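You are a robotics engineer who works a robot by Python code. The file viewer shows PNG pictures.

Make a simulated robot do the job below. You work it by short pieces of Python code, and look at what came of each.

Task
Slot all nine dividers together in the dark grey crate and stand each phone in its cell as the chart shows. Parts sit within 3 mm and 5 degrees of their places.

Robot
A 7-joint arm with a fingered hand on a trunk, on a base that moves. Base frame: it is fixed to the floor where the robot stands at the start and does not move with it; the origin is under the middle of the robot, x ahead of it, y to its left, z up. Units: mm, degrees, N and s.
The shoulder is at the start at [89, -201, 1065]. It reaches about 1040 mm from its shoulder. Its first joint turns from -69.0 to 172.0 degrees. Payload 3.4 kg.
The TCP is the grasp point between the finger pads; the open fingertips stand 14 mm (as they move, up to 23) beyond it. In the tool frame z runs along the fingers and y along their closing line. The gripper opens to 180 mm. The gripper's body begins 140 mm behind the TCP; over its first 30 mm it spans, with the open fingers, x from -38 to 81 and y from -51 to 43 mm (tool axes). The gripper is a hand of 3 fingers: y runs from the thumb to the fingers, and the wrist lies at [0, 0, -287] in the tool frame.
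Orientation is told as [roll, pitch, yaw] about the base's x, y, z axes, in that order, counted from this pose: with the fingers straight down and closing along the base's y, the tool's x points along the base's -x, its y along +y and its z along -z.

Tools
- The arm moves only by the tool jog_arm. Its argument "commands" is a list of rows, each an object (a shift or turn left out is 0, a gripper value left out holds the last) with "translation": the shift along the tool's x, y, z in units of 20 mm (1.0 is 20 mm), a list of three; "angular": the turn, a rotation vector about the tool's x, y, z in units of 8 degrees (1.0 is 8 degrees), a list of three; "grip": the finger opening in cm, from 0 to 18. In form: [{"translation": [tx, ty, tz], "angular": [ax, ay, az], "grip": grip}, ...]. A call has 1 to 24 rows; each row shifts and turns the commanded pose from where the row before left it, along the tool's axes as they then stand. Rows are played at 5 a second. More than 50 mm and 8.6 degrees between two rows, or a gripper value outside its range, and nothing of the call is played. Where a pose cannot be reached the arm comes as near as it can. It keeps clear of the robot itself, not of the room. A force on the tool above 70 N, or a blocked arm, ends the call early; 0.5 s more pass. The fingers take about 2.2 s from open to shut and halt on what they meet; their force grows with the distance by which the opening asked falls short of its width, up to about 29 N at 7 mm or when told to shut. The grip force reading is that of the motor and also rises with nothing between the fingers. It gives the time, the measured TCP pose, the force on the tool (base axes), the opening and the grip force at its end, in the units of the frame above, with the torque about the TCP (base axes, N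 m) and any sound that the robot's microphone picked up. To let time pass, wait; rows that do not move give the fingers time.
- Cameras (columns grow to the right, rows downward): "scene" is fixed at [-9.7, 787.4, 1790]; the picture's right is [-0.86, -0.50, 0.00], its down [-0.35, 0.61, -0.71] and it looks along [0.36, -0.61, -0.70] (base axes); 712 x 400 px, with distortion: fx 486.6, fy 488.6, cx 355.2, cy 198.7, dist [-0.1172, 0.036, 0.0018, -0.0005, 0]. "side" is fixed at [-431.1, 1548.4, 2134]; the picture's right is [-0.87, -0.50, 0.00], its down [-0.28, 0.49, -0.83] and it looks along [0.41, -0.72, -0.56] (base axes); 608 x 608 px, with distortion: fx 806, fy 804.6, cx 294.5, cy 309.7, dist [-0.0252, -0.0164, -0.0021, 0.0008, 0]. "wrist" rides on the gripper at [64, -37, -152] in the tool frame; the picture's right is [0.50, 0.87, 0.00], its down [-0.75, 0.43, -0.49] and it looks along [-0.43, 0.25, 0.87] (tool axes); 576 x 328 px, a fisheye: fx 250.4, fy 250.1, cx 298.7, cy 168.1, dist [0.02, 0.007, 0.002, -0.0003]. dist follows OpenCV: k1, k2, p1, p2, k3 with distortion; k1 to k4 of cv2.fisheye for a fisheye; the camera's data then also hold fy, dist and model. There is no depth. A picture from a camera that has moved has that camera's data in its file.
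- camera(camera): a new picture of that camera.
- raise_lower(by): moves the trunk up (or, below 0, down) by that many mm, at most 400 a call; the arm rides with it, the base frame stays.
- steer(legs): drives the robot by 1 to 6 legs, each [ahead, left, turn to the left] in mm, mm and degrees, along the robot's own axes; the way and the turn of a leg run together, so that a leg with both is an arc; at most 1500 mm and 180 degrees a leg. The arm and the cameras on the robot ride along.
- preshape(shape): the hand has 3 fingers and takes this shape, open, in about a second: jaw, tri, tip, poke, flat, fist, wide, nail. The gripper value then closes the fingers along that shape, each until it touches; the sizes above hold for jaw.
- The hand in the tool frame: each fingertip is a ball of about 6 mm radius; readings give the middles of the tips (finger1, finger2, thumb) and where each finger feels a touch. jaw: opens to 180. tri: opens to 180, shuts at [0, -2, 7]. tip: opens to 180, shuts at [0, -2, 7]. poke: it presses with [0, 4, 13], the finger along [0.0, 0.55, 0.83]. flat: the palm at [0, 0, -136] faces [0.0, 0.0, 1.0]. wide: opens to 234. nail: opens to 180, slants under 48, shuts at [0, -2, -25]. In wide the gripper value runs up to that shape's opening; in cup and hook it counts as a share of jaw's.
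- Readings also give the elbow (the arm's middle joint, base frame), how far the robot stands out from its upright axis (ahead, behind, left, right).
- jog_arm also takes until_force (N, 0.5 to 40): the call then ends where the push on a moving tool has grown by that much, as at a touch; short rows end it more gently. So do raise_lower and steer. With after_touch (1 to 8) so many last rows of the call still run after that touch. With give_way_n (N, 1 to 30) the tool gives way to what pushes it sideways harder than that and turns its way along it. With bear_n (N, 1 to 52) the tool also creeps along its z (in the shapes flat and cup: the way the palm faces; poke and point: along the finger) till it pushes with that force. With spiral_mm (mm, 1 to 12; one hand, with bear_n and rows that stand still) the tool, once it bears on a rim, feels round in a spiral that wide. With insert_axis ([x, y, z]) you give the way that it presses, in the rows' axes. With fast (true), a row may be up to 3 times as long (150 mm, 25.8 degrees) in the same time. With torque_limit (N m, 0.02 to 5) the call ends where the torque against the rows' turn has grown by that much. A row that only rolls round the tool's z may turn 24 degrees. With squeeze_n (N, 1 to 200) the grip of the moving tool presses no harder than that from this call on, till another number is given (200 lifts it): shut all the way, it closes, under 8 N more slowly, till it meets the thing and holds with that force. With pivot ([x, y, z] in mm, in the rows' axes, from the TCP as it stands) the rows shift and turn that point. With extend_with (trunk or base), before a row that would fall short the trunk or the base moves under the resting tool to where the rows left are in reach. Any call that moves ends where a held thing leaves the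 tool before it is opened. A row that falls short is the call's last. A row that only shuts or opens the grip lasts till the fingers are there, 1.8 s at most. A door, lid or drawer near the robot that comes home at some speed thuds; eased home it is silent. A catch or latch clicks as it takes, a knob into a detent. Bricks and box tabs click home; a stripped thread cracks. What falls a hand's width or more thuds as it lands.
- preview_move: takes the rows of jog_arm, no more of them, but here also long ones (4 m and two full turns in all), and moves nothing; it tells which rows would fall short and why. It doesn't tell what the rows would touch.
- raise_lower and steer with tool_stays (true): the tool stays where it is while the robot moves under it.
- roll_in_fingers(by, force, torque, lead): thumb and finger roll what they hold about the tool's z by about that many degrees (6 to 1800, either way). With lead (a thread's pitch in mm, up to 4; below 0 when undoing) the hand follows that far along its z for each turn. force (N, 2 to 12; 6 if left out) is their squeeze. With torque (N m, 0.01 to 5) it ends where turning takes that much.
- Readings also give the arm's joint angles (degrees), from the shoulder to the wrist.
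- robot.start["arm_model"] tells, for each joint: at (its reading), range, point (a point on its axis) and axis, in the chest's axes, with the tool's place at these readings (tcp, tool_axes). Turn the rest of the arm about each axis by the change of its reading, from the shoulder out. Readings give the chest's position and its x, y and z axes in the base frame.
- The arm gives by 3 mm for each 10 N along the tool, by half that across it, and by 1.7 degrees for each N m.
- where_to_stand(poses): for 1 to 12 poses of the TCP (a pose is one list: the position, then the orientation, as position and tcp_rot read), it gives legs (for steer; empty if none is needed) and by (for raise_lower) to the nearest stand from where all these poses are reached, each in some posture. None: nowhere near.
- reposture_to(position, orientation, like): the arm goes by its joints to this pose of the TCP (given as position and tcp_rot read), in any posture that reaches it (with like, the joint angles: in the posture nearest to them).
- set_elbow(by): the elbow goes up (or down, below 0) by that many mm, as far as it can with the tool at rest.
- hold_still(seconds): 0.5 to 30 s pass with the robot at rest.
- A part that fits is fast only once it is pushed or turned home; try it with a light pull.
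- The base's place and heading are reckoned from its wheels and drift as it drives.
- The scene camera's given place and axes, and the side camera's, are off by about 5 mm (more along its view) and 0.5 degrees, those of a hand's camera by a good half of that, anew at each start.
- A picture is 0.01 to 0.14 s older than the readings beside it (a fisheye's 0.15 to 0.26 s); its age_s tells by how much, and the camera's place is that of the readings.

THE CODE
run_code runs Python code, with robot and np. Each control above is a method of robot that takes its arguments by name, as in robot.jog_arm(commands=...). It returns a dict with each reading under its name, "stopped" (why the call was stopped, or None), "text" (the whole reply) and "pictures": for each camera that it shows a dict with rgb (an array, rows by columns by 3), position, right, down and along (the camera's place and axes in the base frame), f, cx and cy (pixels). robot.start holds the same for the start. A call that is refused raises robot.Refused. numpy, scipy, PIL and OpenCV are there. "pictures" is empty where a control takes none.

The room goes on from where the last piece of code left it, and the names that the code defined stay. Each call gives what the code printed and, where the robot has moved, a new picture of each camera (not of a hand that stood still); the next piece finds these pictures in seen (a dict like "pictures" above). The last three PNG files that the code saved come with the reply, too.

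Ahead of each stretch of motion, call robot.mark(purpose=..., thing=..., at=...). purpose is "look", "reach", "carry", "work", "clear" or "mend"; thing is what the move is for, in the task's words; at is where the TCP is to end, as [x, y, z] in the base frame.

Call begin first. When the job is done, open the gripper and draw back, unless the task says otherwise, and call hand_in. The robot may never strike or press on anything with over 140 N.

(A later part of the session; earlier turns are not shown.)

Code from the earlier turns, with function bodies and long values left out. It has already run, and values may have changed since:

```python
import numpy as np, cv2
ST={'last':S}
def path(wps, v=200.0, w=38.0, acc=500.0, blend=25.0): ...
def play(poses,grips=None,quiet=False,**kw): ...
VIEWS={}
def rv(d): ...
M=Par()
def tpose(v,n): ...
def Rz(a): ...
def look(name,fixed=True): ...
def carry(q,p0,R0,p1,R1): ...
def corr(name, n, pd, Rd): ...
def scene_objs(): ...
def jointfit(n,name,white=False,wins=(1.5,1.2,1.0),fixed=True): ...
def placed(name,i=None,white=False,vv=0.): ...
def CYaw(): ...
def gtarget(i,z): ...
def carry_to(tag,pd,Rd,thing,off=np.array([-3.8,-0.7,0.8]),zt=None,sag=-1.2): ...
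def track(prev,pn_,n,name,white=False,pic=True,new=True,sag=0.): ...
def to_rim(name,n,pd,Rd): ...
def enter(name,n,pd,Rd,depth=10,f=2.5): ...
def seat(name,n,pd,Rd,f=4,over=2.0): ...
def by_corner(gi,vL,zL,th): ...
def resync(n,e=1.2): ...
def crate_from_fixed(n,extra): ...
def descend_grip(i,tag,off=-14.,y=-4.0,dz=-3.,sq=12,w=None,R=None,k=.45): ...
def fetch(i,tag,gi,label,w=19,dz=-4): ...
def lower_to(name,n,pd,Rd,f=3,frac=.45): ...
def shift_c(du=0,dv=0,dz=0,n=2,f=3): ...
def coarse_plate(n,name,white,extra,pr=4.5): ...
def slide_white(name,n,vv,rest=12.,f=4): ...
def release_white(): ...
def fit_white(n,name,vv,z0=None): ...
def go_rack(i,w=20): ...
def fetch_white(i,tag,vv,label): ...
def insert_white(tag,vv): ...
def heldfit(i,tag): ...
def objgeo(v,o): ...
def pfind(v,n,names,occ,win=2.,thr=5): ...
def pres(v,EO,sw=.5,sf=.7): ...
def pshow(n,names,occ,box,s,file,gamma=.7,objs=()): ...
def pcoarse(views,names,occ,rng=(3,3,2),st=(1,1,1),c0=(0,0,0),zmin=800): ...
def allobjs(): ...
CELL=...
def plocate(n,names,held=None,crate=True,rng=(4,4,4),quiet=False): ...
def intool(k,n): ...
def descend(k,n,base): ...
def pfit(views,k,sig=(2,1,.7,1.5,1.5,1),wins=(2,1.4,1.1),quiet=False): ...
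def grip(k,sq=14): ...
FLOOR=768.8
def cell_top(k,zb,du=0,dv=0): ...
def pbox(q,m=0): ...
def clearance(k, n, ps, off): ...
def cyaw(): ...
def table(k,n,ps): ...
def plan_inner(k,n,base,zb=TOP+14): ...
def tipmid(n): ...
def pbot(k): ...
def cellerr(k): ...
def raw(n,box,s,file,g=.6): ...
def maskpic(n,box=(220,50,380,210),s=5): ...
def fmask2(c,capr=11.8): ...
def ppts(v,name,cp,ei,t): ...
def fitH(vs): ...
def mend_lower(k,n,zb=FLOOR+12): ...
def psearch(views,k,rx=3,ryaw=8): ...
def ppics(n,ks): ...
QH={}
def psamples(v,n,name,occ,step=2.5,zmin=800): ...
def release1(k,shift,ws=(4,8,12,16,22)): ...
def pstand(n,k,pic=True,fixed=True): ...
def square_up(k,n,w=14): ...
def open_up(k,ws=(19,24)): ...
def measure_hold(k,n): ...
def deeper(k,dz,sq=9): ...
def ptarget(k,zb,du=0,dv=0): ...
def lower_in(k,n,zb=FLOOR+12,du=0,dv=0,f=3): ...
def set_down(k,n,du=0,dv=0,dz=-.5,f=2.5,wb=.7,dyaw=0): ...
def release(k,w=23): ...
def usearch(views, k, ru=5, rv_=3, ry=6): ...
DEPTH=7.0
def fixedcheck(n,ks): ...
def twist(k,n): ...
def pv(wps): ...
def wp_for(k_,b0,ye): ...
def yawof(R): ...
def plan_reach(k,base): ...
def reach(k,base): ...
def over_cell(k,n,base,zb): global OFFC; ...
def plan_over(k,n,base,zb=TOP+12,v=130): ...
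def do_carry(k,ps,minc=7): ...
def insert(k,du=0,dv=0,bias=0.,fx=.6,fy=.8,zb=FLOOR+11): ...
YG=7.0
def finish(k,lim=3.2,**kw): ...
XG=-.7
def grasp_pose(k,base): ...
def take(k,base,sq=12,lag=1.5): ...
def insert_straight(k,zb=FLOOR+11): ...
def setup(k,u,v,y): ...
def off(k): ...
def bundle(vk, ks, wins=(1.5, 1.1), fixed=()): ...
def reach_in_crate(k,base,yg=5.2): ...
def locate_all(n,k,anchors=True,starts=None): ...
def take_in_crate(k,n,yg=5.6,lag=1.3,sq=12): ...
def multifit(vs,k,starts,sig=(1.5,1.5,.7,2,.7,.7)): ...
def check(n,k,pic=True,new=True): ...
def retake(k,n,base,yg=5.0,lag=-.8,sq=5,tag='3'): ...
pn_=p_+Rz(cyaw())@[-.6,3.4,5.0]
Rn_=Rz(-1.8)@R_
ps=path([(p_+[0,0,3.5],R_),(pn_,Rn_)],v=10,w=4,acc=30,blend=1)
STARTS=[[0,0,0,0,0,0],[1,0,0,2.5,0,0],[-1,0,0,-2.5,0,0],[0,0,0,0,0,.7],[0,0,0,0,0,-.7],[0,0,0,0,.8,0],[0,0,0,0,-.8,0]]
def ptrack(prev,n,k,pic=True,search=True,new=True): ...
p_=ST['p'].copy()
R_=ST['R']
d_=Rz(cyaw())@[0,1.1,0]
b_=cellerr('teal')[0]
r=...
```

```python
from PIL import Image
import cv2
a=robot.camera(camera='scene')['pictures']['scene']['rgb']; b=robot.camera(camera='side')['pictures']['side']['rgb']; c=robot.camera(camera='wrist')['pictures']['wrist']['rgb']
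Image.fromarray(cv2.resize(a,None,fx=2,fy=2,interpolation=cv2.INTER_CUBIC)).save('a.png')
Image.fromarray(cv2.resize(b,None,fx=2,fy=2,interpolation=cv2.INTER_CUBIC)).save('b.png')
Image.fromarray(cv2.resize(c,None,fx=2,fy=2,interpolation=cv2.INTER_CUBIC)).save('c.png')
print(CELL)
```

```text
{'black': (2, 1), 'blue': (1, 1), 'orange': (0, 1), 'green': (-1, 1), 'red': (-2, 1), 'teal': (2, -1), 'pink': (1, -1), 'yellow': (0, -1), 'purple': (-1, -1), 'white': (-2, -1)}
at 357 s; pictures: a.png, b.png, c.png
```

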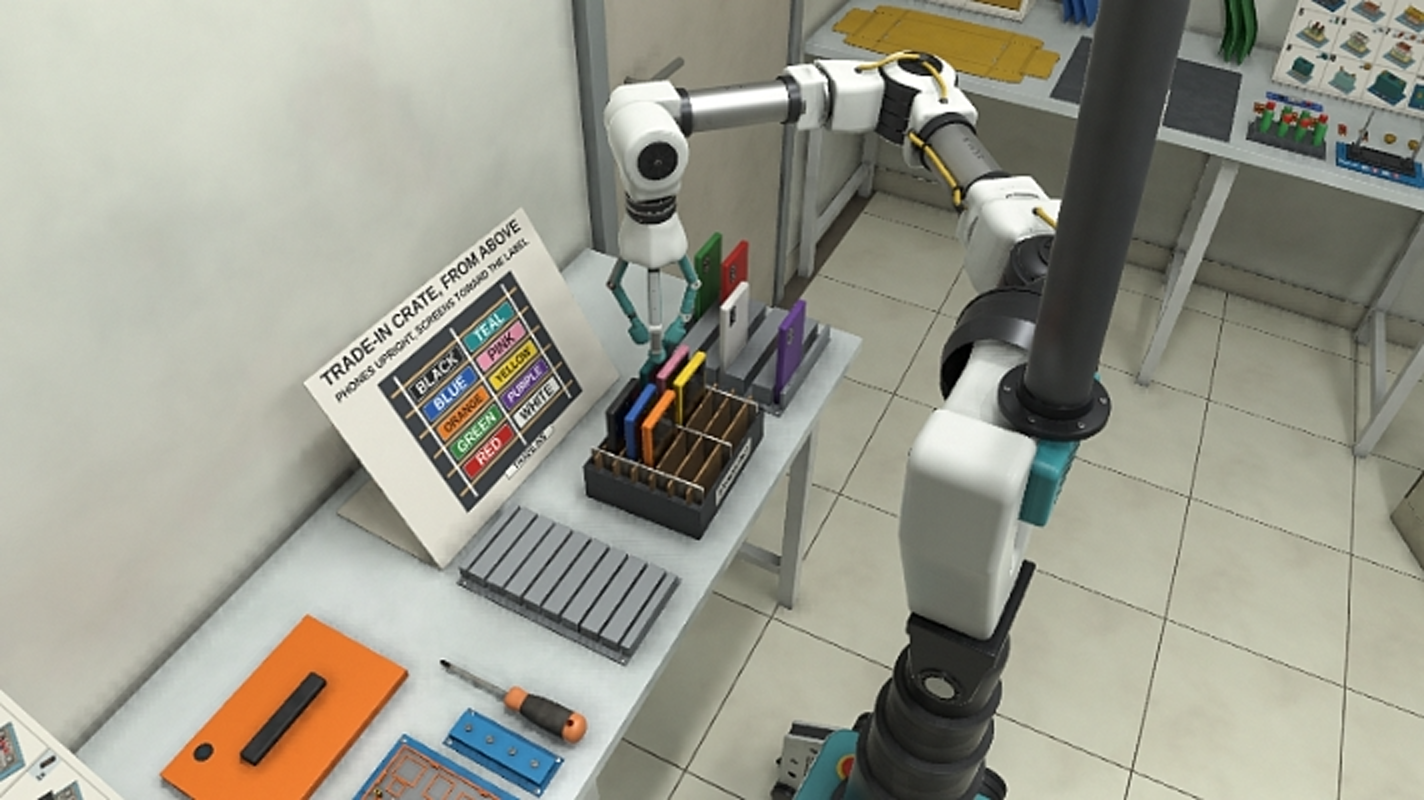

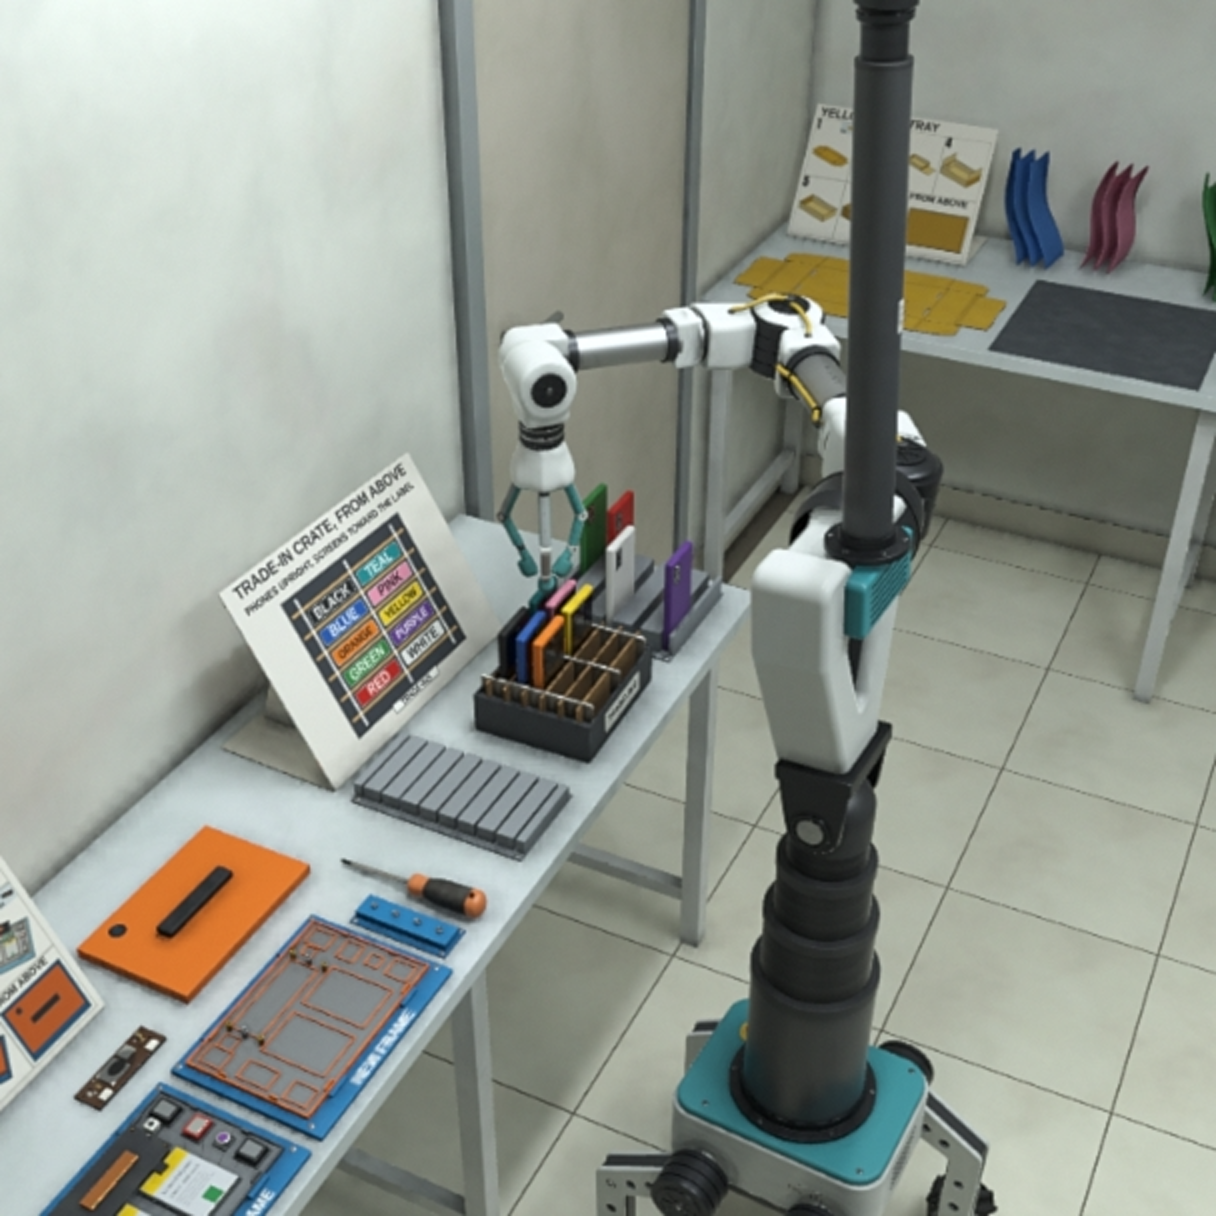

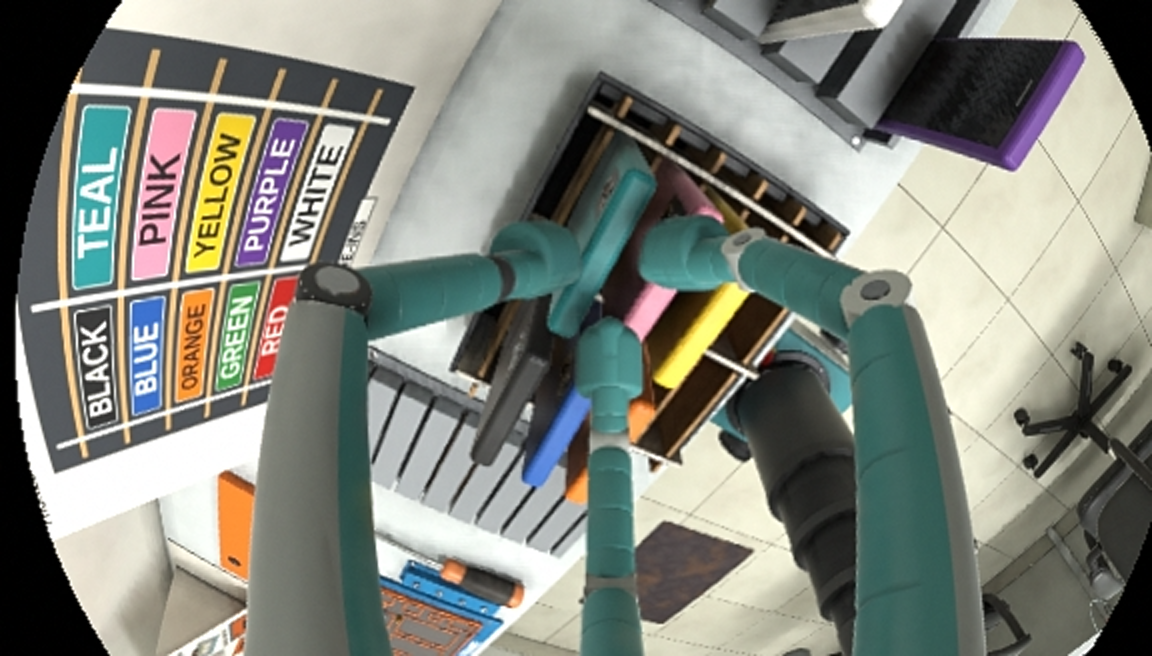

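```python
r=reach('purple',90)
```

```text
t 359.6 pos [430.6, -205.5, 943.8] rot [-0.1, 0.1, 93.1] | meas-cmd [ 1.1 -4.6  4.8] [-0.09 -0.1   0.36] | F [-0.2, 0.8, -0.3] T [0.0, 0.0, 0.01] w 32.4 ff 0.0 stop None
{'purple': (81, 87, 0.21), 'white': (67, 68, 0.21)} crate (518, 0.2)
A_purple tcp [ 429.57 -206.9   943.84] [-0.11  0.3  93.24] true-cmd [ 0.11 -6.01  4.8 ] [-0.29 -0.12  0.5 ] true-meas [-1.03 -1.4   0.04]
purple in tool [-0.57 -5.33 23.8 ] [97.7, 85.3, -88.9, 116.5, -87.9, 94.4, 28.2]
at 360 s; pictures: scene, wrist, side, a.png
```

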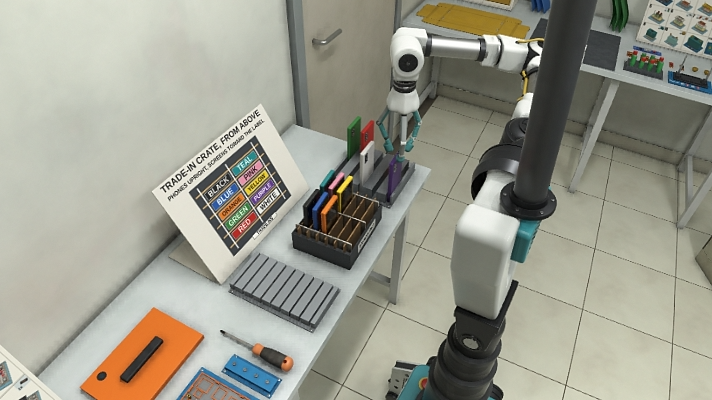

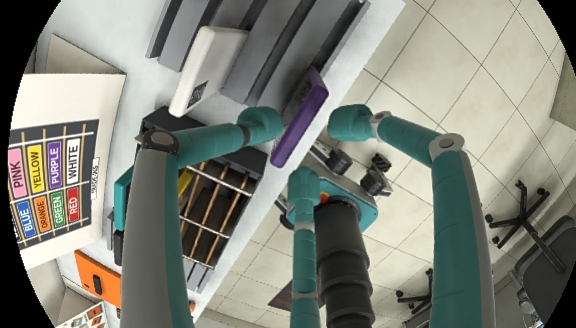

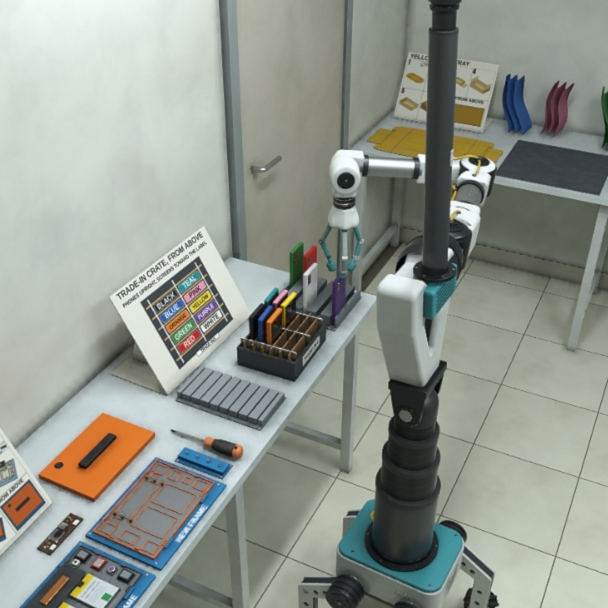

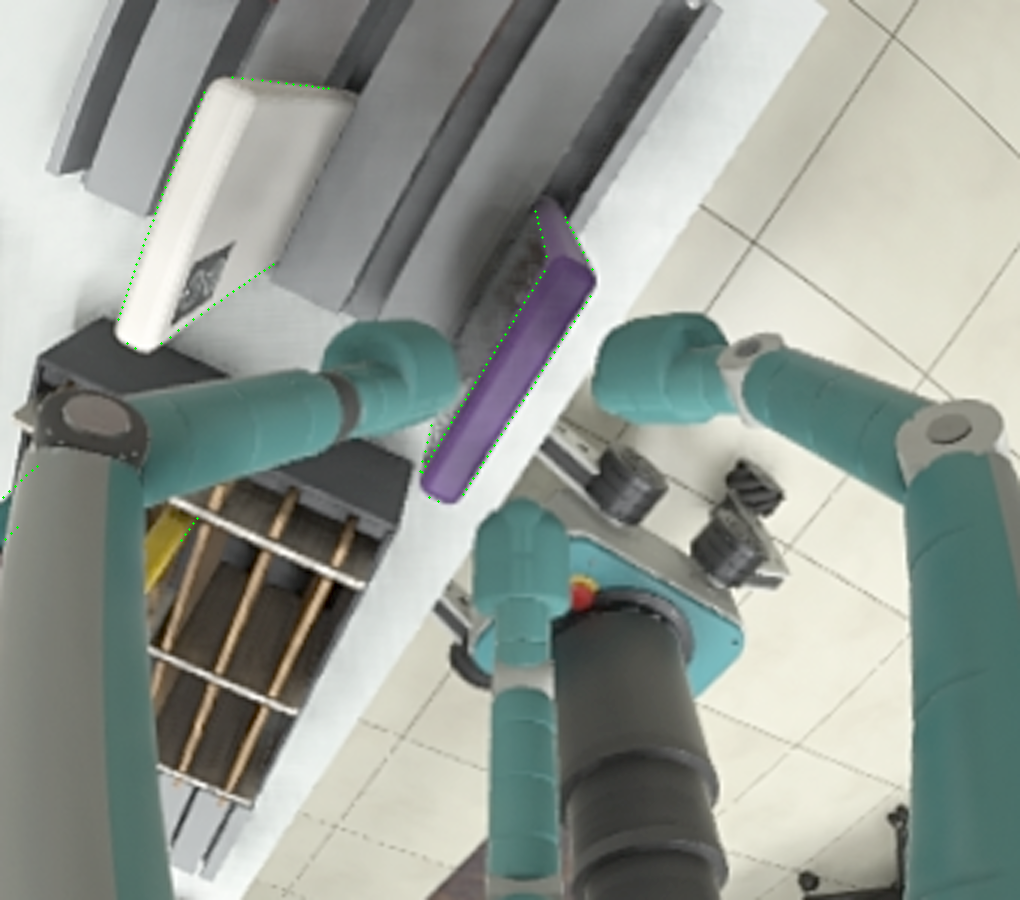

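```python
print(YG,XG,DEPTH)
r=take('purple',90,sq=11,lag=1.5)
```

```text
7.0 -0.7 7.0
t 361.2 pos [429.1, -204.6, 919.7] rot [-0.1, 0.1, 93.1] | meas-cmd [ 0.7 -3.7  3. ] [-0.09 -0.1   0.36] | F [0.2, -0.6, -0.4] T [-0.03, -0.03, -0.03] w 32.4 ff 0.0 stop None
t 362.9 pos [428.9, -204.7, 919.4] rot [0.0, 0.1, 93.1] | meas-cmd [ 0.5 -3.8  2.7] [-0.1  -0.01  0.36] | F [0.1, -0.3, 0.1] T [0.02, 0.04, -0.02] w 13.1 ff 10.8 stop None
[[6.8, 6.0, 4.7], [-2.9, 5.2, 7.3], [-0.3, -15.2, 6.5]] [[5.0, 2.8, 4.9], [-2.1, 1.8, 6.2], [-0.3, -12.1, 6.7]]
{'white': (75, 79, 0.18)} crate (471, 0.19)
H_purple tcp [ 427.74 -206.85  919.54] [-0.07  0.21 93.2 ] true-cmd [-0.69 -5.91  2.8 ] [-0.2  -0.08  0.46] true-meas [-0.06 -2.85 -0.06]
top search [-2. -1.  0.  1.  0.  0.]
purple [ 432.51 -207.7   919.78    3.41    0.3    -0.96] sd [0.09 0.2  0.31 0.14 0.26 0.25] {'H_purple': (71, 74, 0.2), 'scH_purple': (28, 32, 0.18), 'sdH_purple': (29, 37, 0.09)}
in tool [ 1.12 -4.71 -0.23]
at 364 s; pictures: scene, wrist, side, a.png
```

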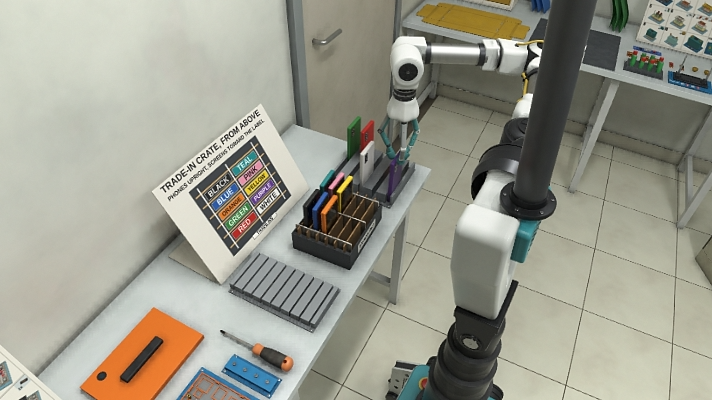

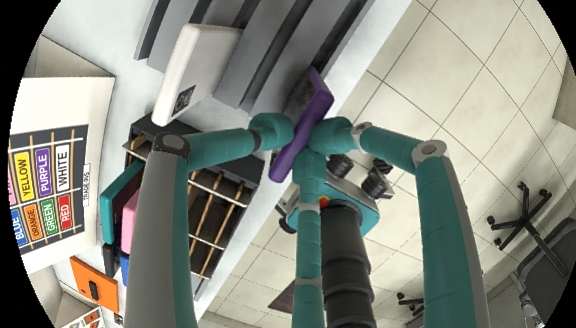

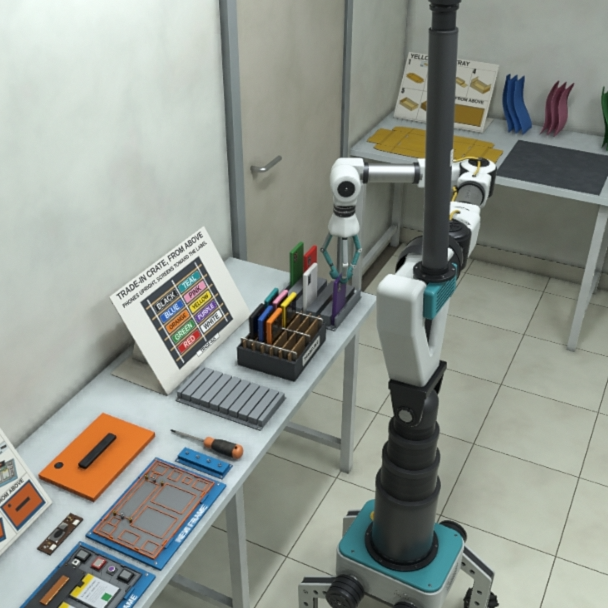

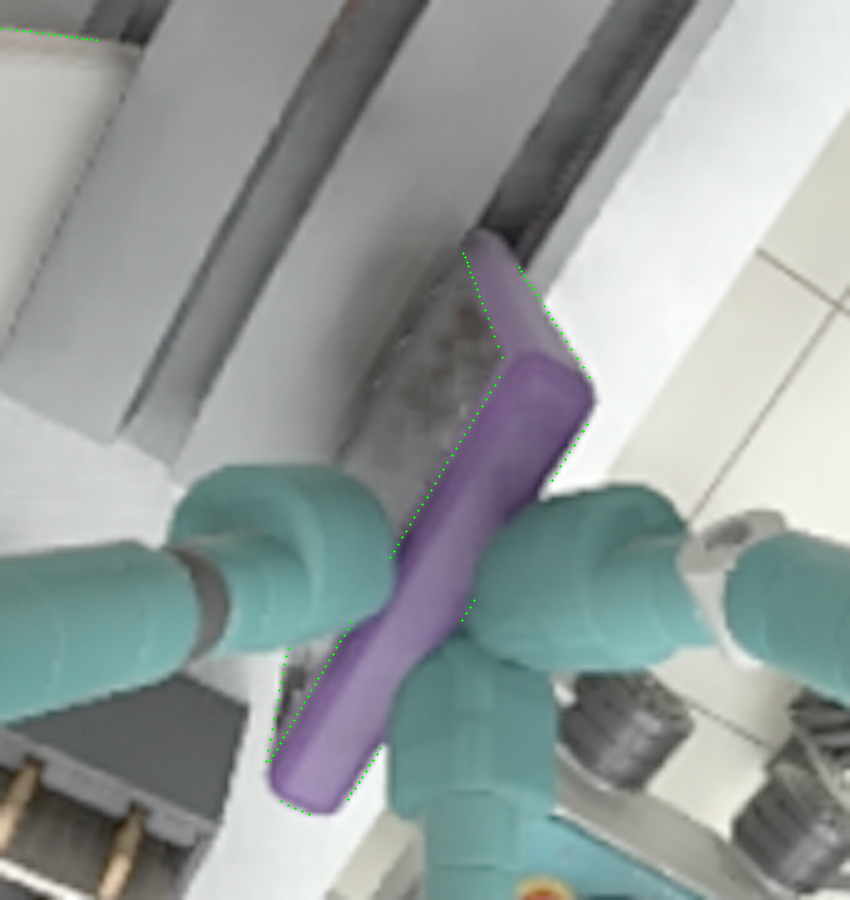

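```python
k='purple'; ps=plan_over(k,'H_'+k,270); r=do_carry(k,ps)
```

```text
rows 36 clearance [14.4 11.1]
t 366.5 pos [435.7, -177.3, 1097.0] rot [0.0, -0.2, 120.8] | meas-cmd [-0.8 -2.5  4.3] [0.17 0.1  0.34] | F [1.4, -0.4, -1.2] T [-0.01, 0.01, 0.02] w 12.6 ff 10.2 stop None
t 371.9 pos [480.2, -32.4, 1013.7] rot [0.0, -0.1, -86.4] | meas-cmd [-0.7 -1.6  3.6] [-0.1  -0.01  0.23] | F [-0.4, -0.5, -1.7] T [-0.01, 0.01, 0.02] w 13.2 ff 11.4 stop None
[[9.0, 3.1, 5.1], [-1.0, 4.2, 5.6], [0.2, -16.0, 7.9]] [[7.2, 0.1, 4.7], [-0.7, 1.1, 7.1], [-0.2, -12.5, 7.0]] [100.7, 57.5, -84.0, 112.6, -82.1, 99.8, -127.4]
C_purple scores [519, 518] n 823 med 0.19 tcp [ 480.44  -36.11 1012.82] [ -0.19   0.05 -86.39] true-cmd [-0.5  -5.31  2.76] true-meas [ 0.24 -3.71 -0.88]
top search [-1.2  1.   0.   6.   0.   0. ]
fits [(0.593, [1.1, -1.4]), (0.496, [-0.6, -0.0]), (0.493, [-0.6, -0.4]), (0.407, [-1.7, 0.2]), (0.383, [-3.6, 0.3]), (0.338, [-3.3, -2.6]), (0.328, [-5.4, 1.8])]
change in hand [-1.22  1.05  0.27  6.43  0.42  1.74] in tool [ 2.24 -6.55 -0.5 ] twist 6.6 tilt [0.88 0.67] | cell error bottom, top, yaw [  1.08  -1.45 859.37] [  -0.95    0.72 1013.34] 5.68
at 372 s; pictures: scene, wrist, side, a.png, b.png
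```

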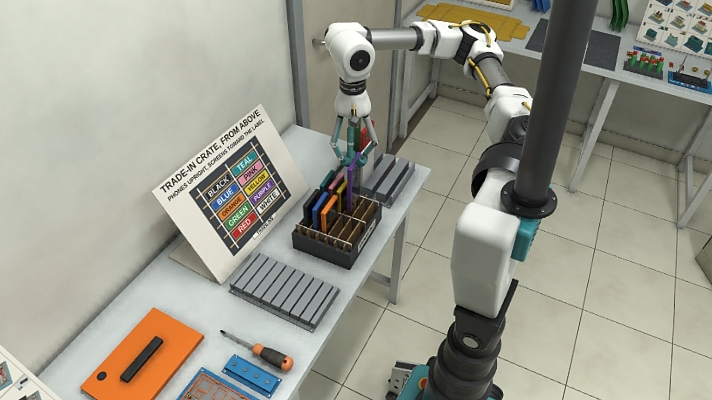

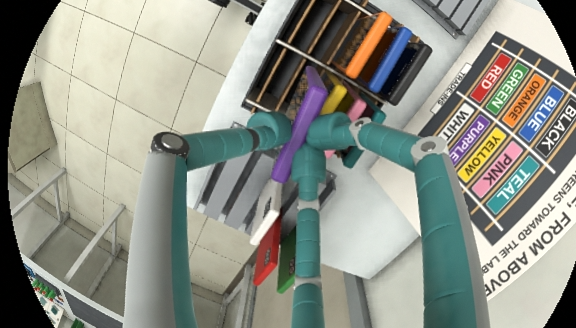

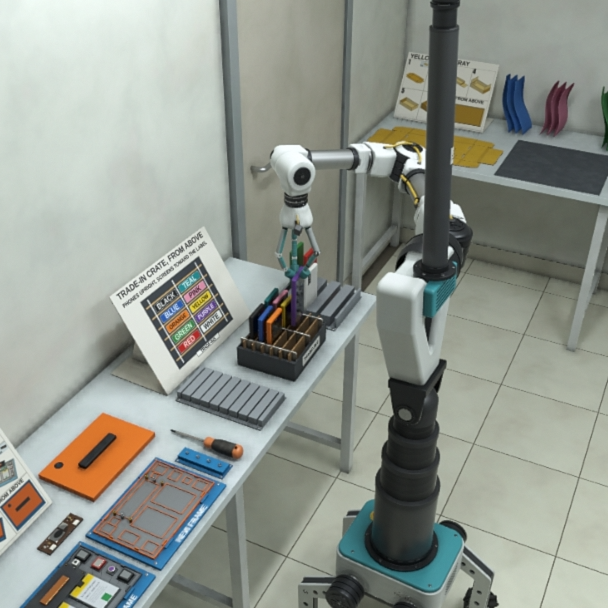

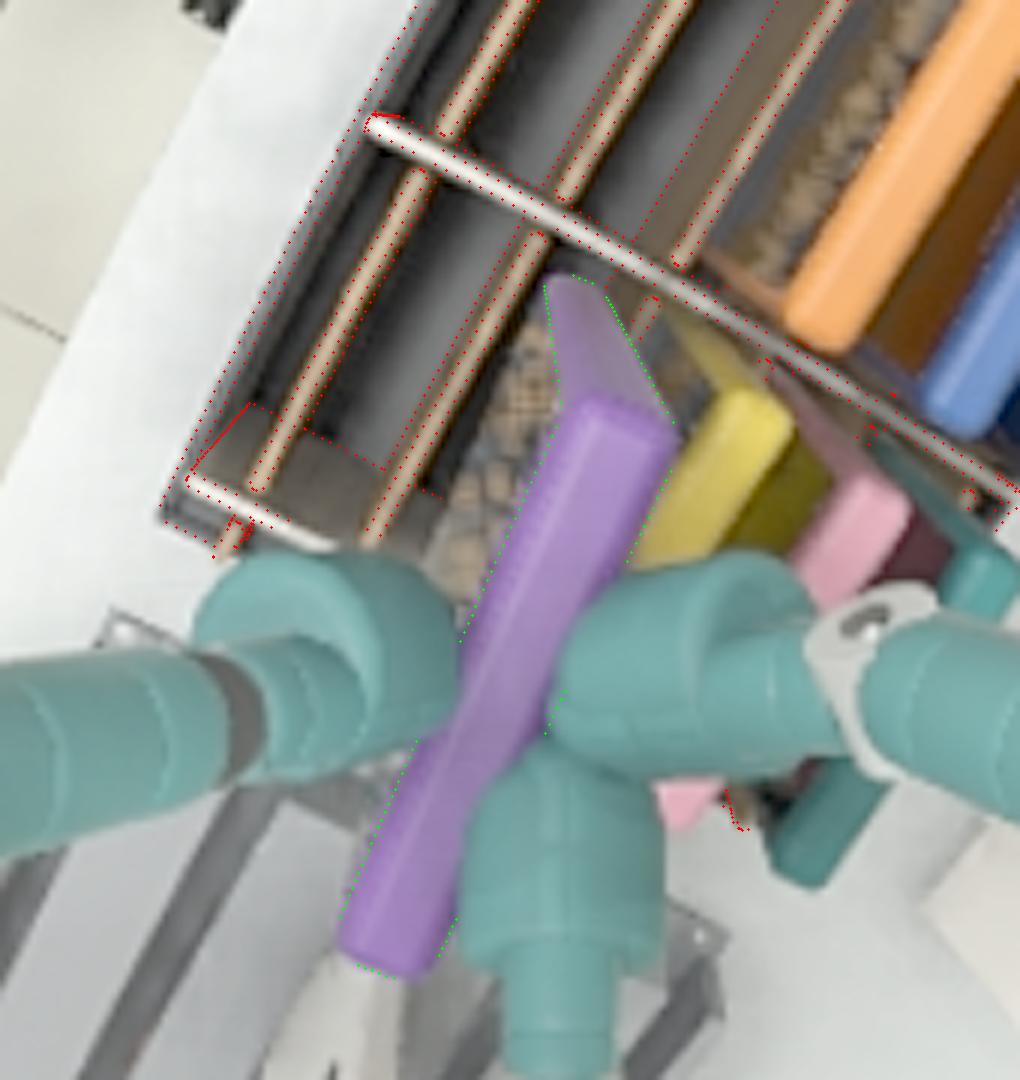

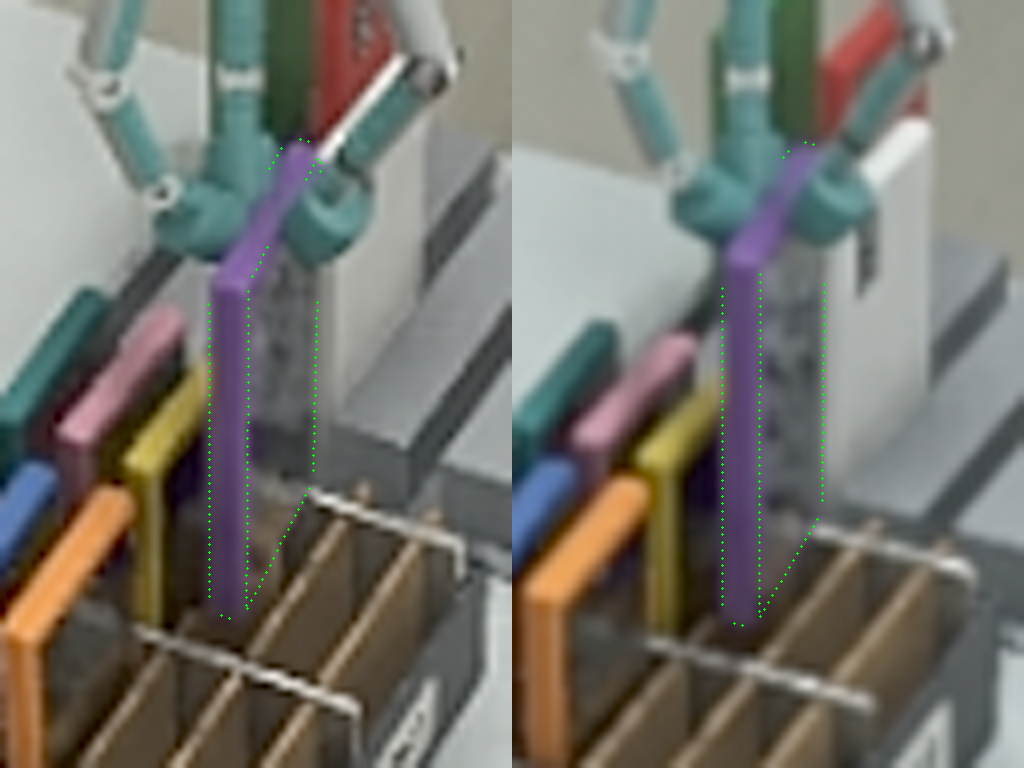

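```python
def insert(k,du=0,dv=0,bias=0.,fx=.6,fy=.8,zb=FLOOR+11,tw=.5):
    n='C_'+k; q=M.v[k].copy(); M.v[k][5]+=bias
    yaw=cyaw()+180*round((q[3]-cyaw())/180)+tw*twist(k,n); Rd=Rz(yaw)@rv([q[4]*(1-fx),(q[5]+bias)*(1-fy),0]); Hh=M.v['pdim'][2]
    pd=cell_top(k,zb,du,dv)-[0,0,Hh]+Rd[:,2]*Hh
    pn,Rn=corr(k,n,pd,Rd); M.v[k]=q; mid=pn.copy(); mid[2]=ST['p'][2]-5
    print('shift',(pn-ST['p']).round(1))
    robot.mark(purpose='carry',thing=k+' phone into its cell',at=pn.round(1).tolist())
    ps=path([(mid,Rn),(pn,Rn)],v=25,w=8,acc=70,blend=2); r=play(ps+[ps[-1]],until_force=3); print(r['fingertips'])
    ptrack(n,'E_'+k,k,search=False)
    if r['stopped']: resync('E_'+k,3.0)
    return r
r=insert('purple',du=.8,dv=0,bias=.15,tw=.47)
```

```text
shift [  1.1   0.  -79.6]
t 376.2 pos [481.2, -33.9, 934.4] rot [-0.7, 0.3, -88.8] | meas-cmd [-0.9 -3.1  4. ] [-0.14 -0.02  0.4 ] | F [0.3, -0.1, -2.5] T [-0.01, -0.02, -0.01] w 13.1 ff 11.5 stop None
[[9.0, 3.1, 5.1], [-1.0, 4.2, 5.6], [0.2, -16.0, 7.9]]
E_purple scores [605, 605] n 970 med 0.21 tcp [481.7  -35.89 933.12] [ -0.63   0.43 -88.76] true-cmd [-0.38 -5.11  2.7 ] true-meas [ 0.5  -1.99 -1.28]
fits [(0.464, [1.6, -0.5]), (0.461, [1.3, -0.7]), (0.435, [-0.3, 0.5])]
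change in hand [-0.13  0.02  0.3  -0.07  0.19  0.17] in tool [ 2.27 -6.69 -0.8 ] twist 6.6 tilt [0.64 0.44] | cell error bottom, top, yaw [  1.58  -0.52 780.02] [  0.3    1.13 934.01] 3.24
at 376 s; pictures: scene, wrist, side, a.png, b.png
```

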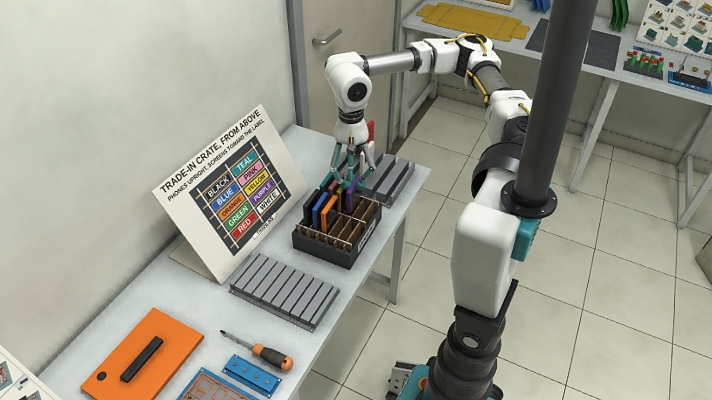

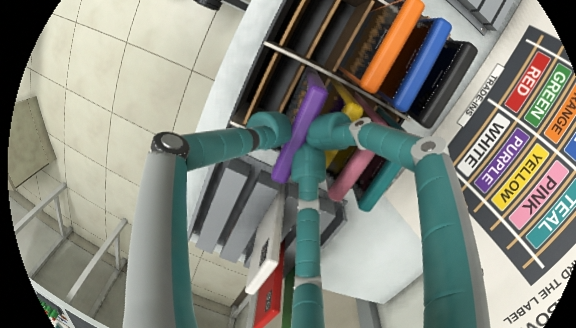

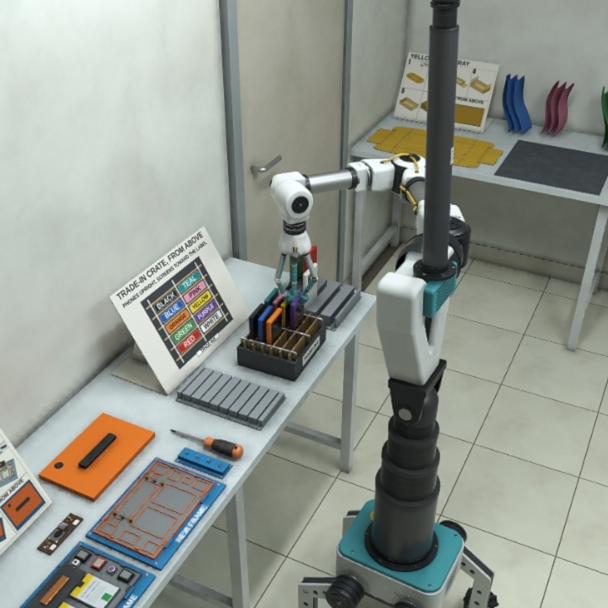

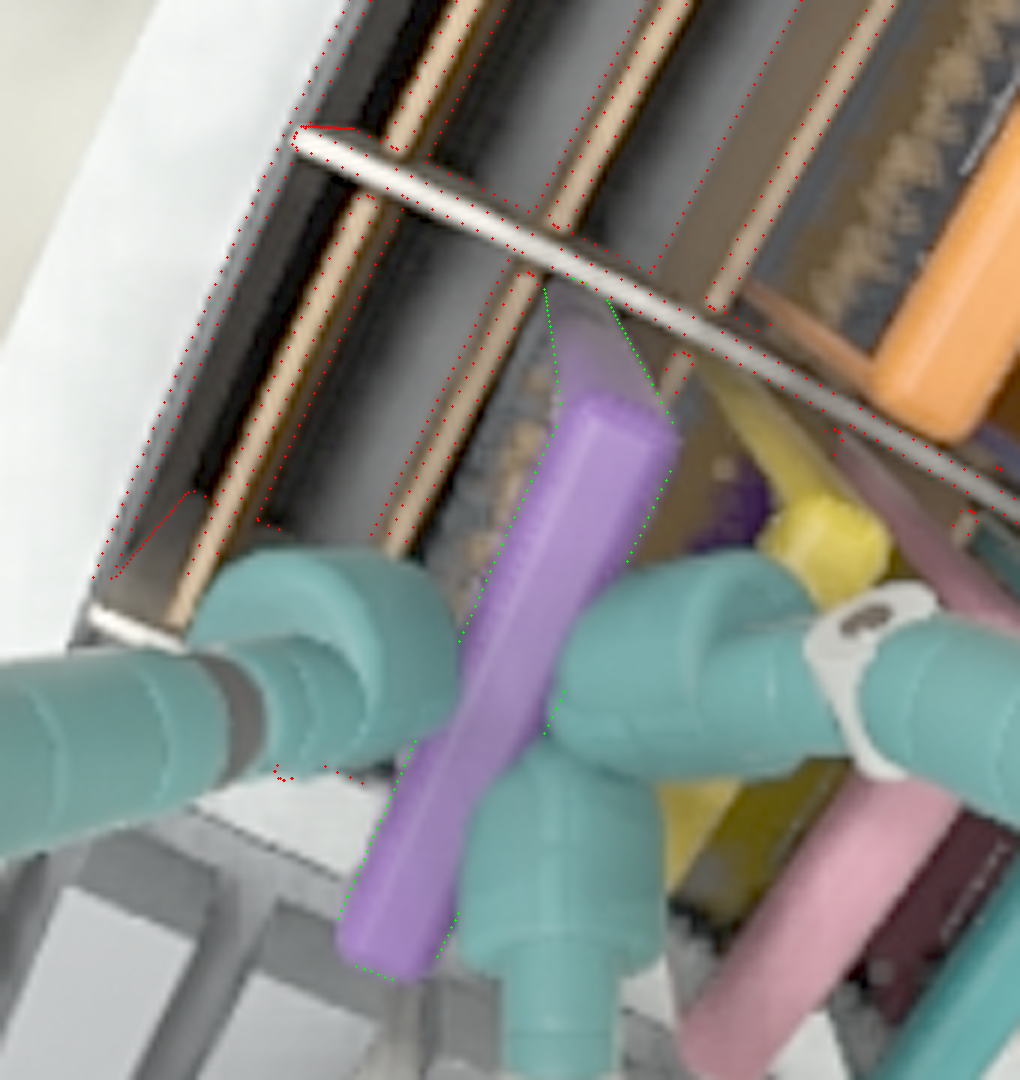

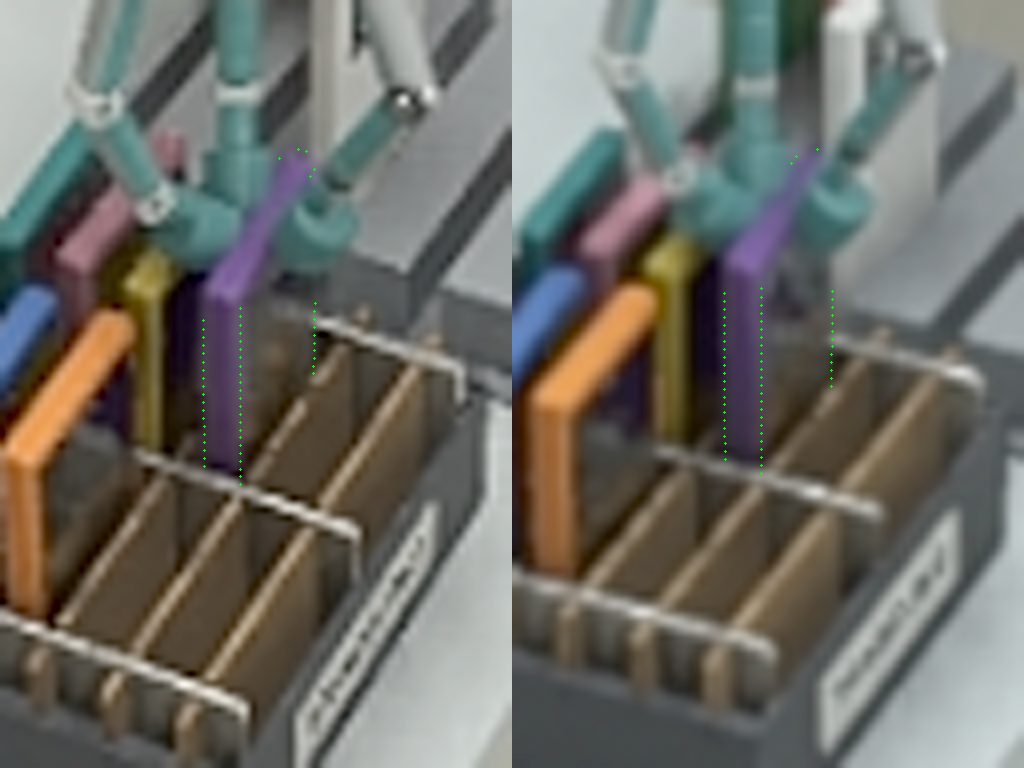

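```python
r=set_down('purple','E_purple',du=1.2,dv=0,dz=.2,wb=1.)
```

```text
shift [-0.  0.] down 11.0
t 378.4 pos [481.3, -32.9, 922.8] rot [-0.7, 0.3, -88.9] | meas-cmd [-0.8 -2.1  3.4] [-0.14 -0.02  0.3 ] | F [0.2, -0.8, -1.9] T [0.01, -0.01, -0.02] w 13.1 ff 11.2 stop None
F_purple scores [609, 609] n 1006 med 0.21 tcp [481.23 -35.06 922.46] [ -0.62   0.43 -88.79] true-cmd [-0.84 -4.27  3.06] true-meas [-0.07 -2.16 -0.34]
fits [(0.523, [1.8, -0.2]), (0.512, [1.7, -0.1]), (0.512, [0.9, 0.4])]
change in hand [-0.04  0.27  0.24 -0.16  0.33  0.19] in tool [ 2.54 -6.73 -1.04] twist 6.4 tilt [0.97 0.65] | cell error bottom, top, yaw [  1.76  -0.24 769.62] [ -0.11   2.27 923.59] 3.05
at 378 s; pictures: scene, wrist, side, a.png, b.png
```

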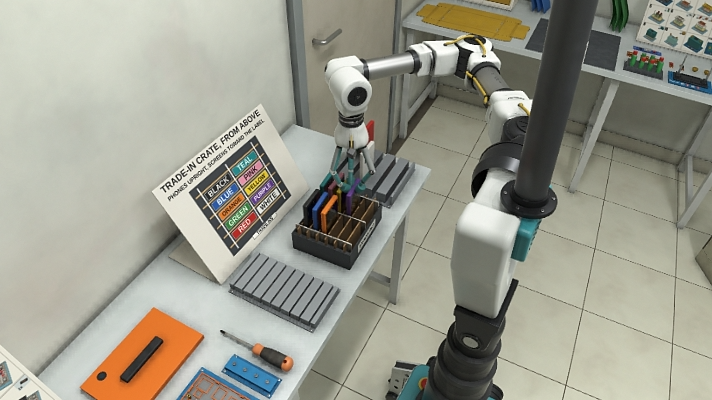

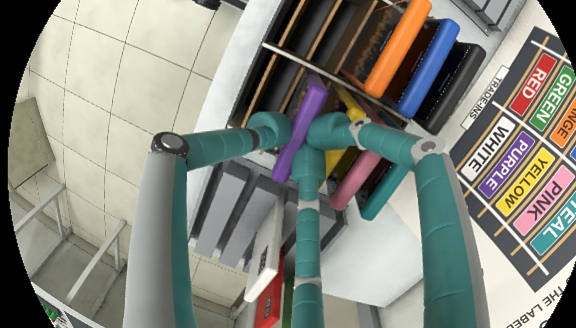

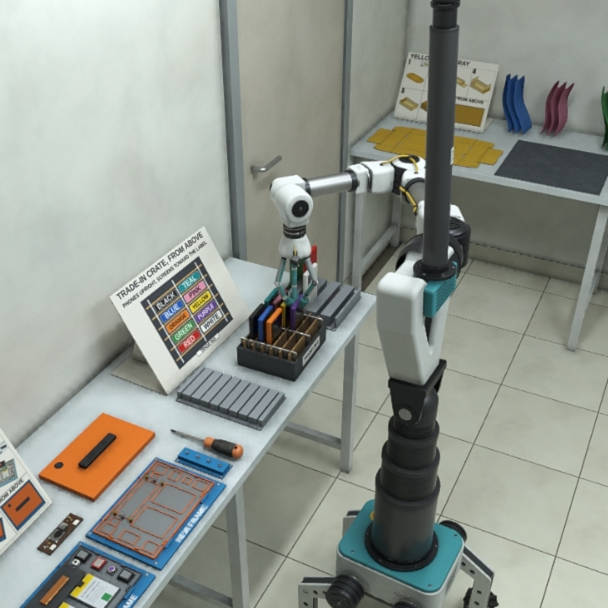

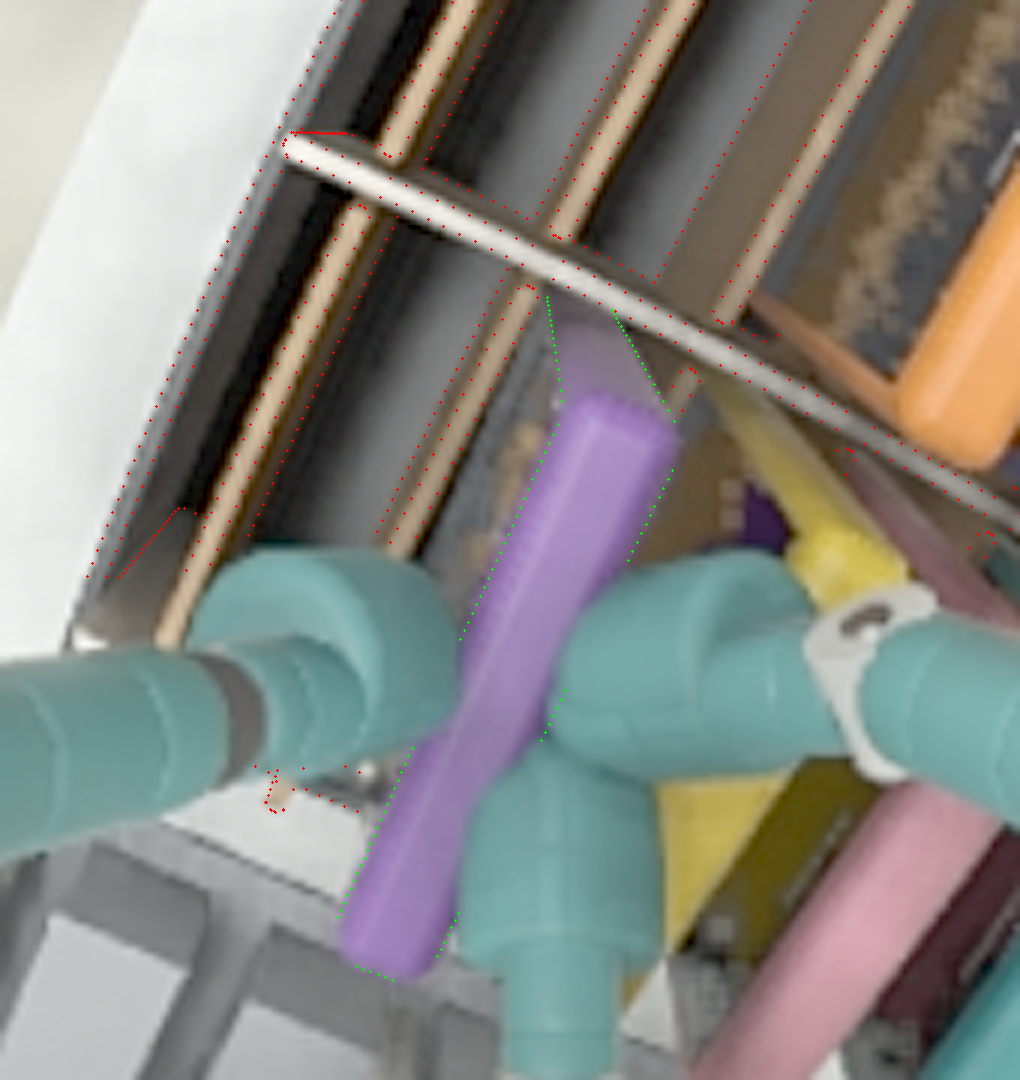

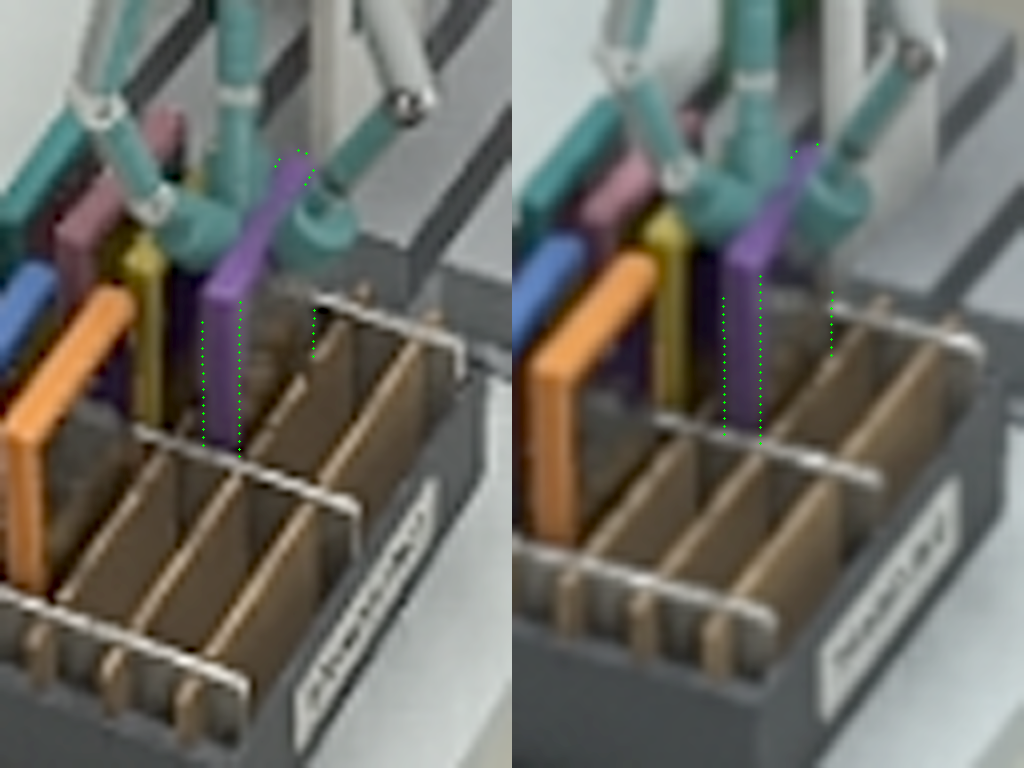

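```python
r=release('purple'); check('R_purple','purple')
```

```text
t 381.3 pos [482.1, -34.5, 949.3] rot [-0.7, 0.3, -88.9] | meas-cmd [ 0.  -3.7  3.9] [-0.14 -0.02  0.3 ] | F [-0.6, 0.3, 0.1] T [0.04, 0.01, 0.0] w 23.5 ff 0.0 stop None
[[14.3, 9.1, 6.7], [-15.5, 9.0, 6.5], [-0.2, -18.1, 7.0]] None
R_purple scores [593, 593] n 935 med 0.19 tcp [481.85 -36.67 949.57] [ -0.62   0.46 -88.76] true-cmd [-0.23 -5.88  4.17] true-meas [-0.25 -2.17  0.27]
purple stands off by [-0.08, 0.02, 0.94] score 0.585 | others [(np.float64(0.492), [0.7, 0.2, 2.43]), (np.float64(0.478), [0.77, 0.18, 2.67])]
at 381 s; pictures: scene, wrist, side, a.png
```

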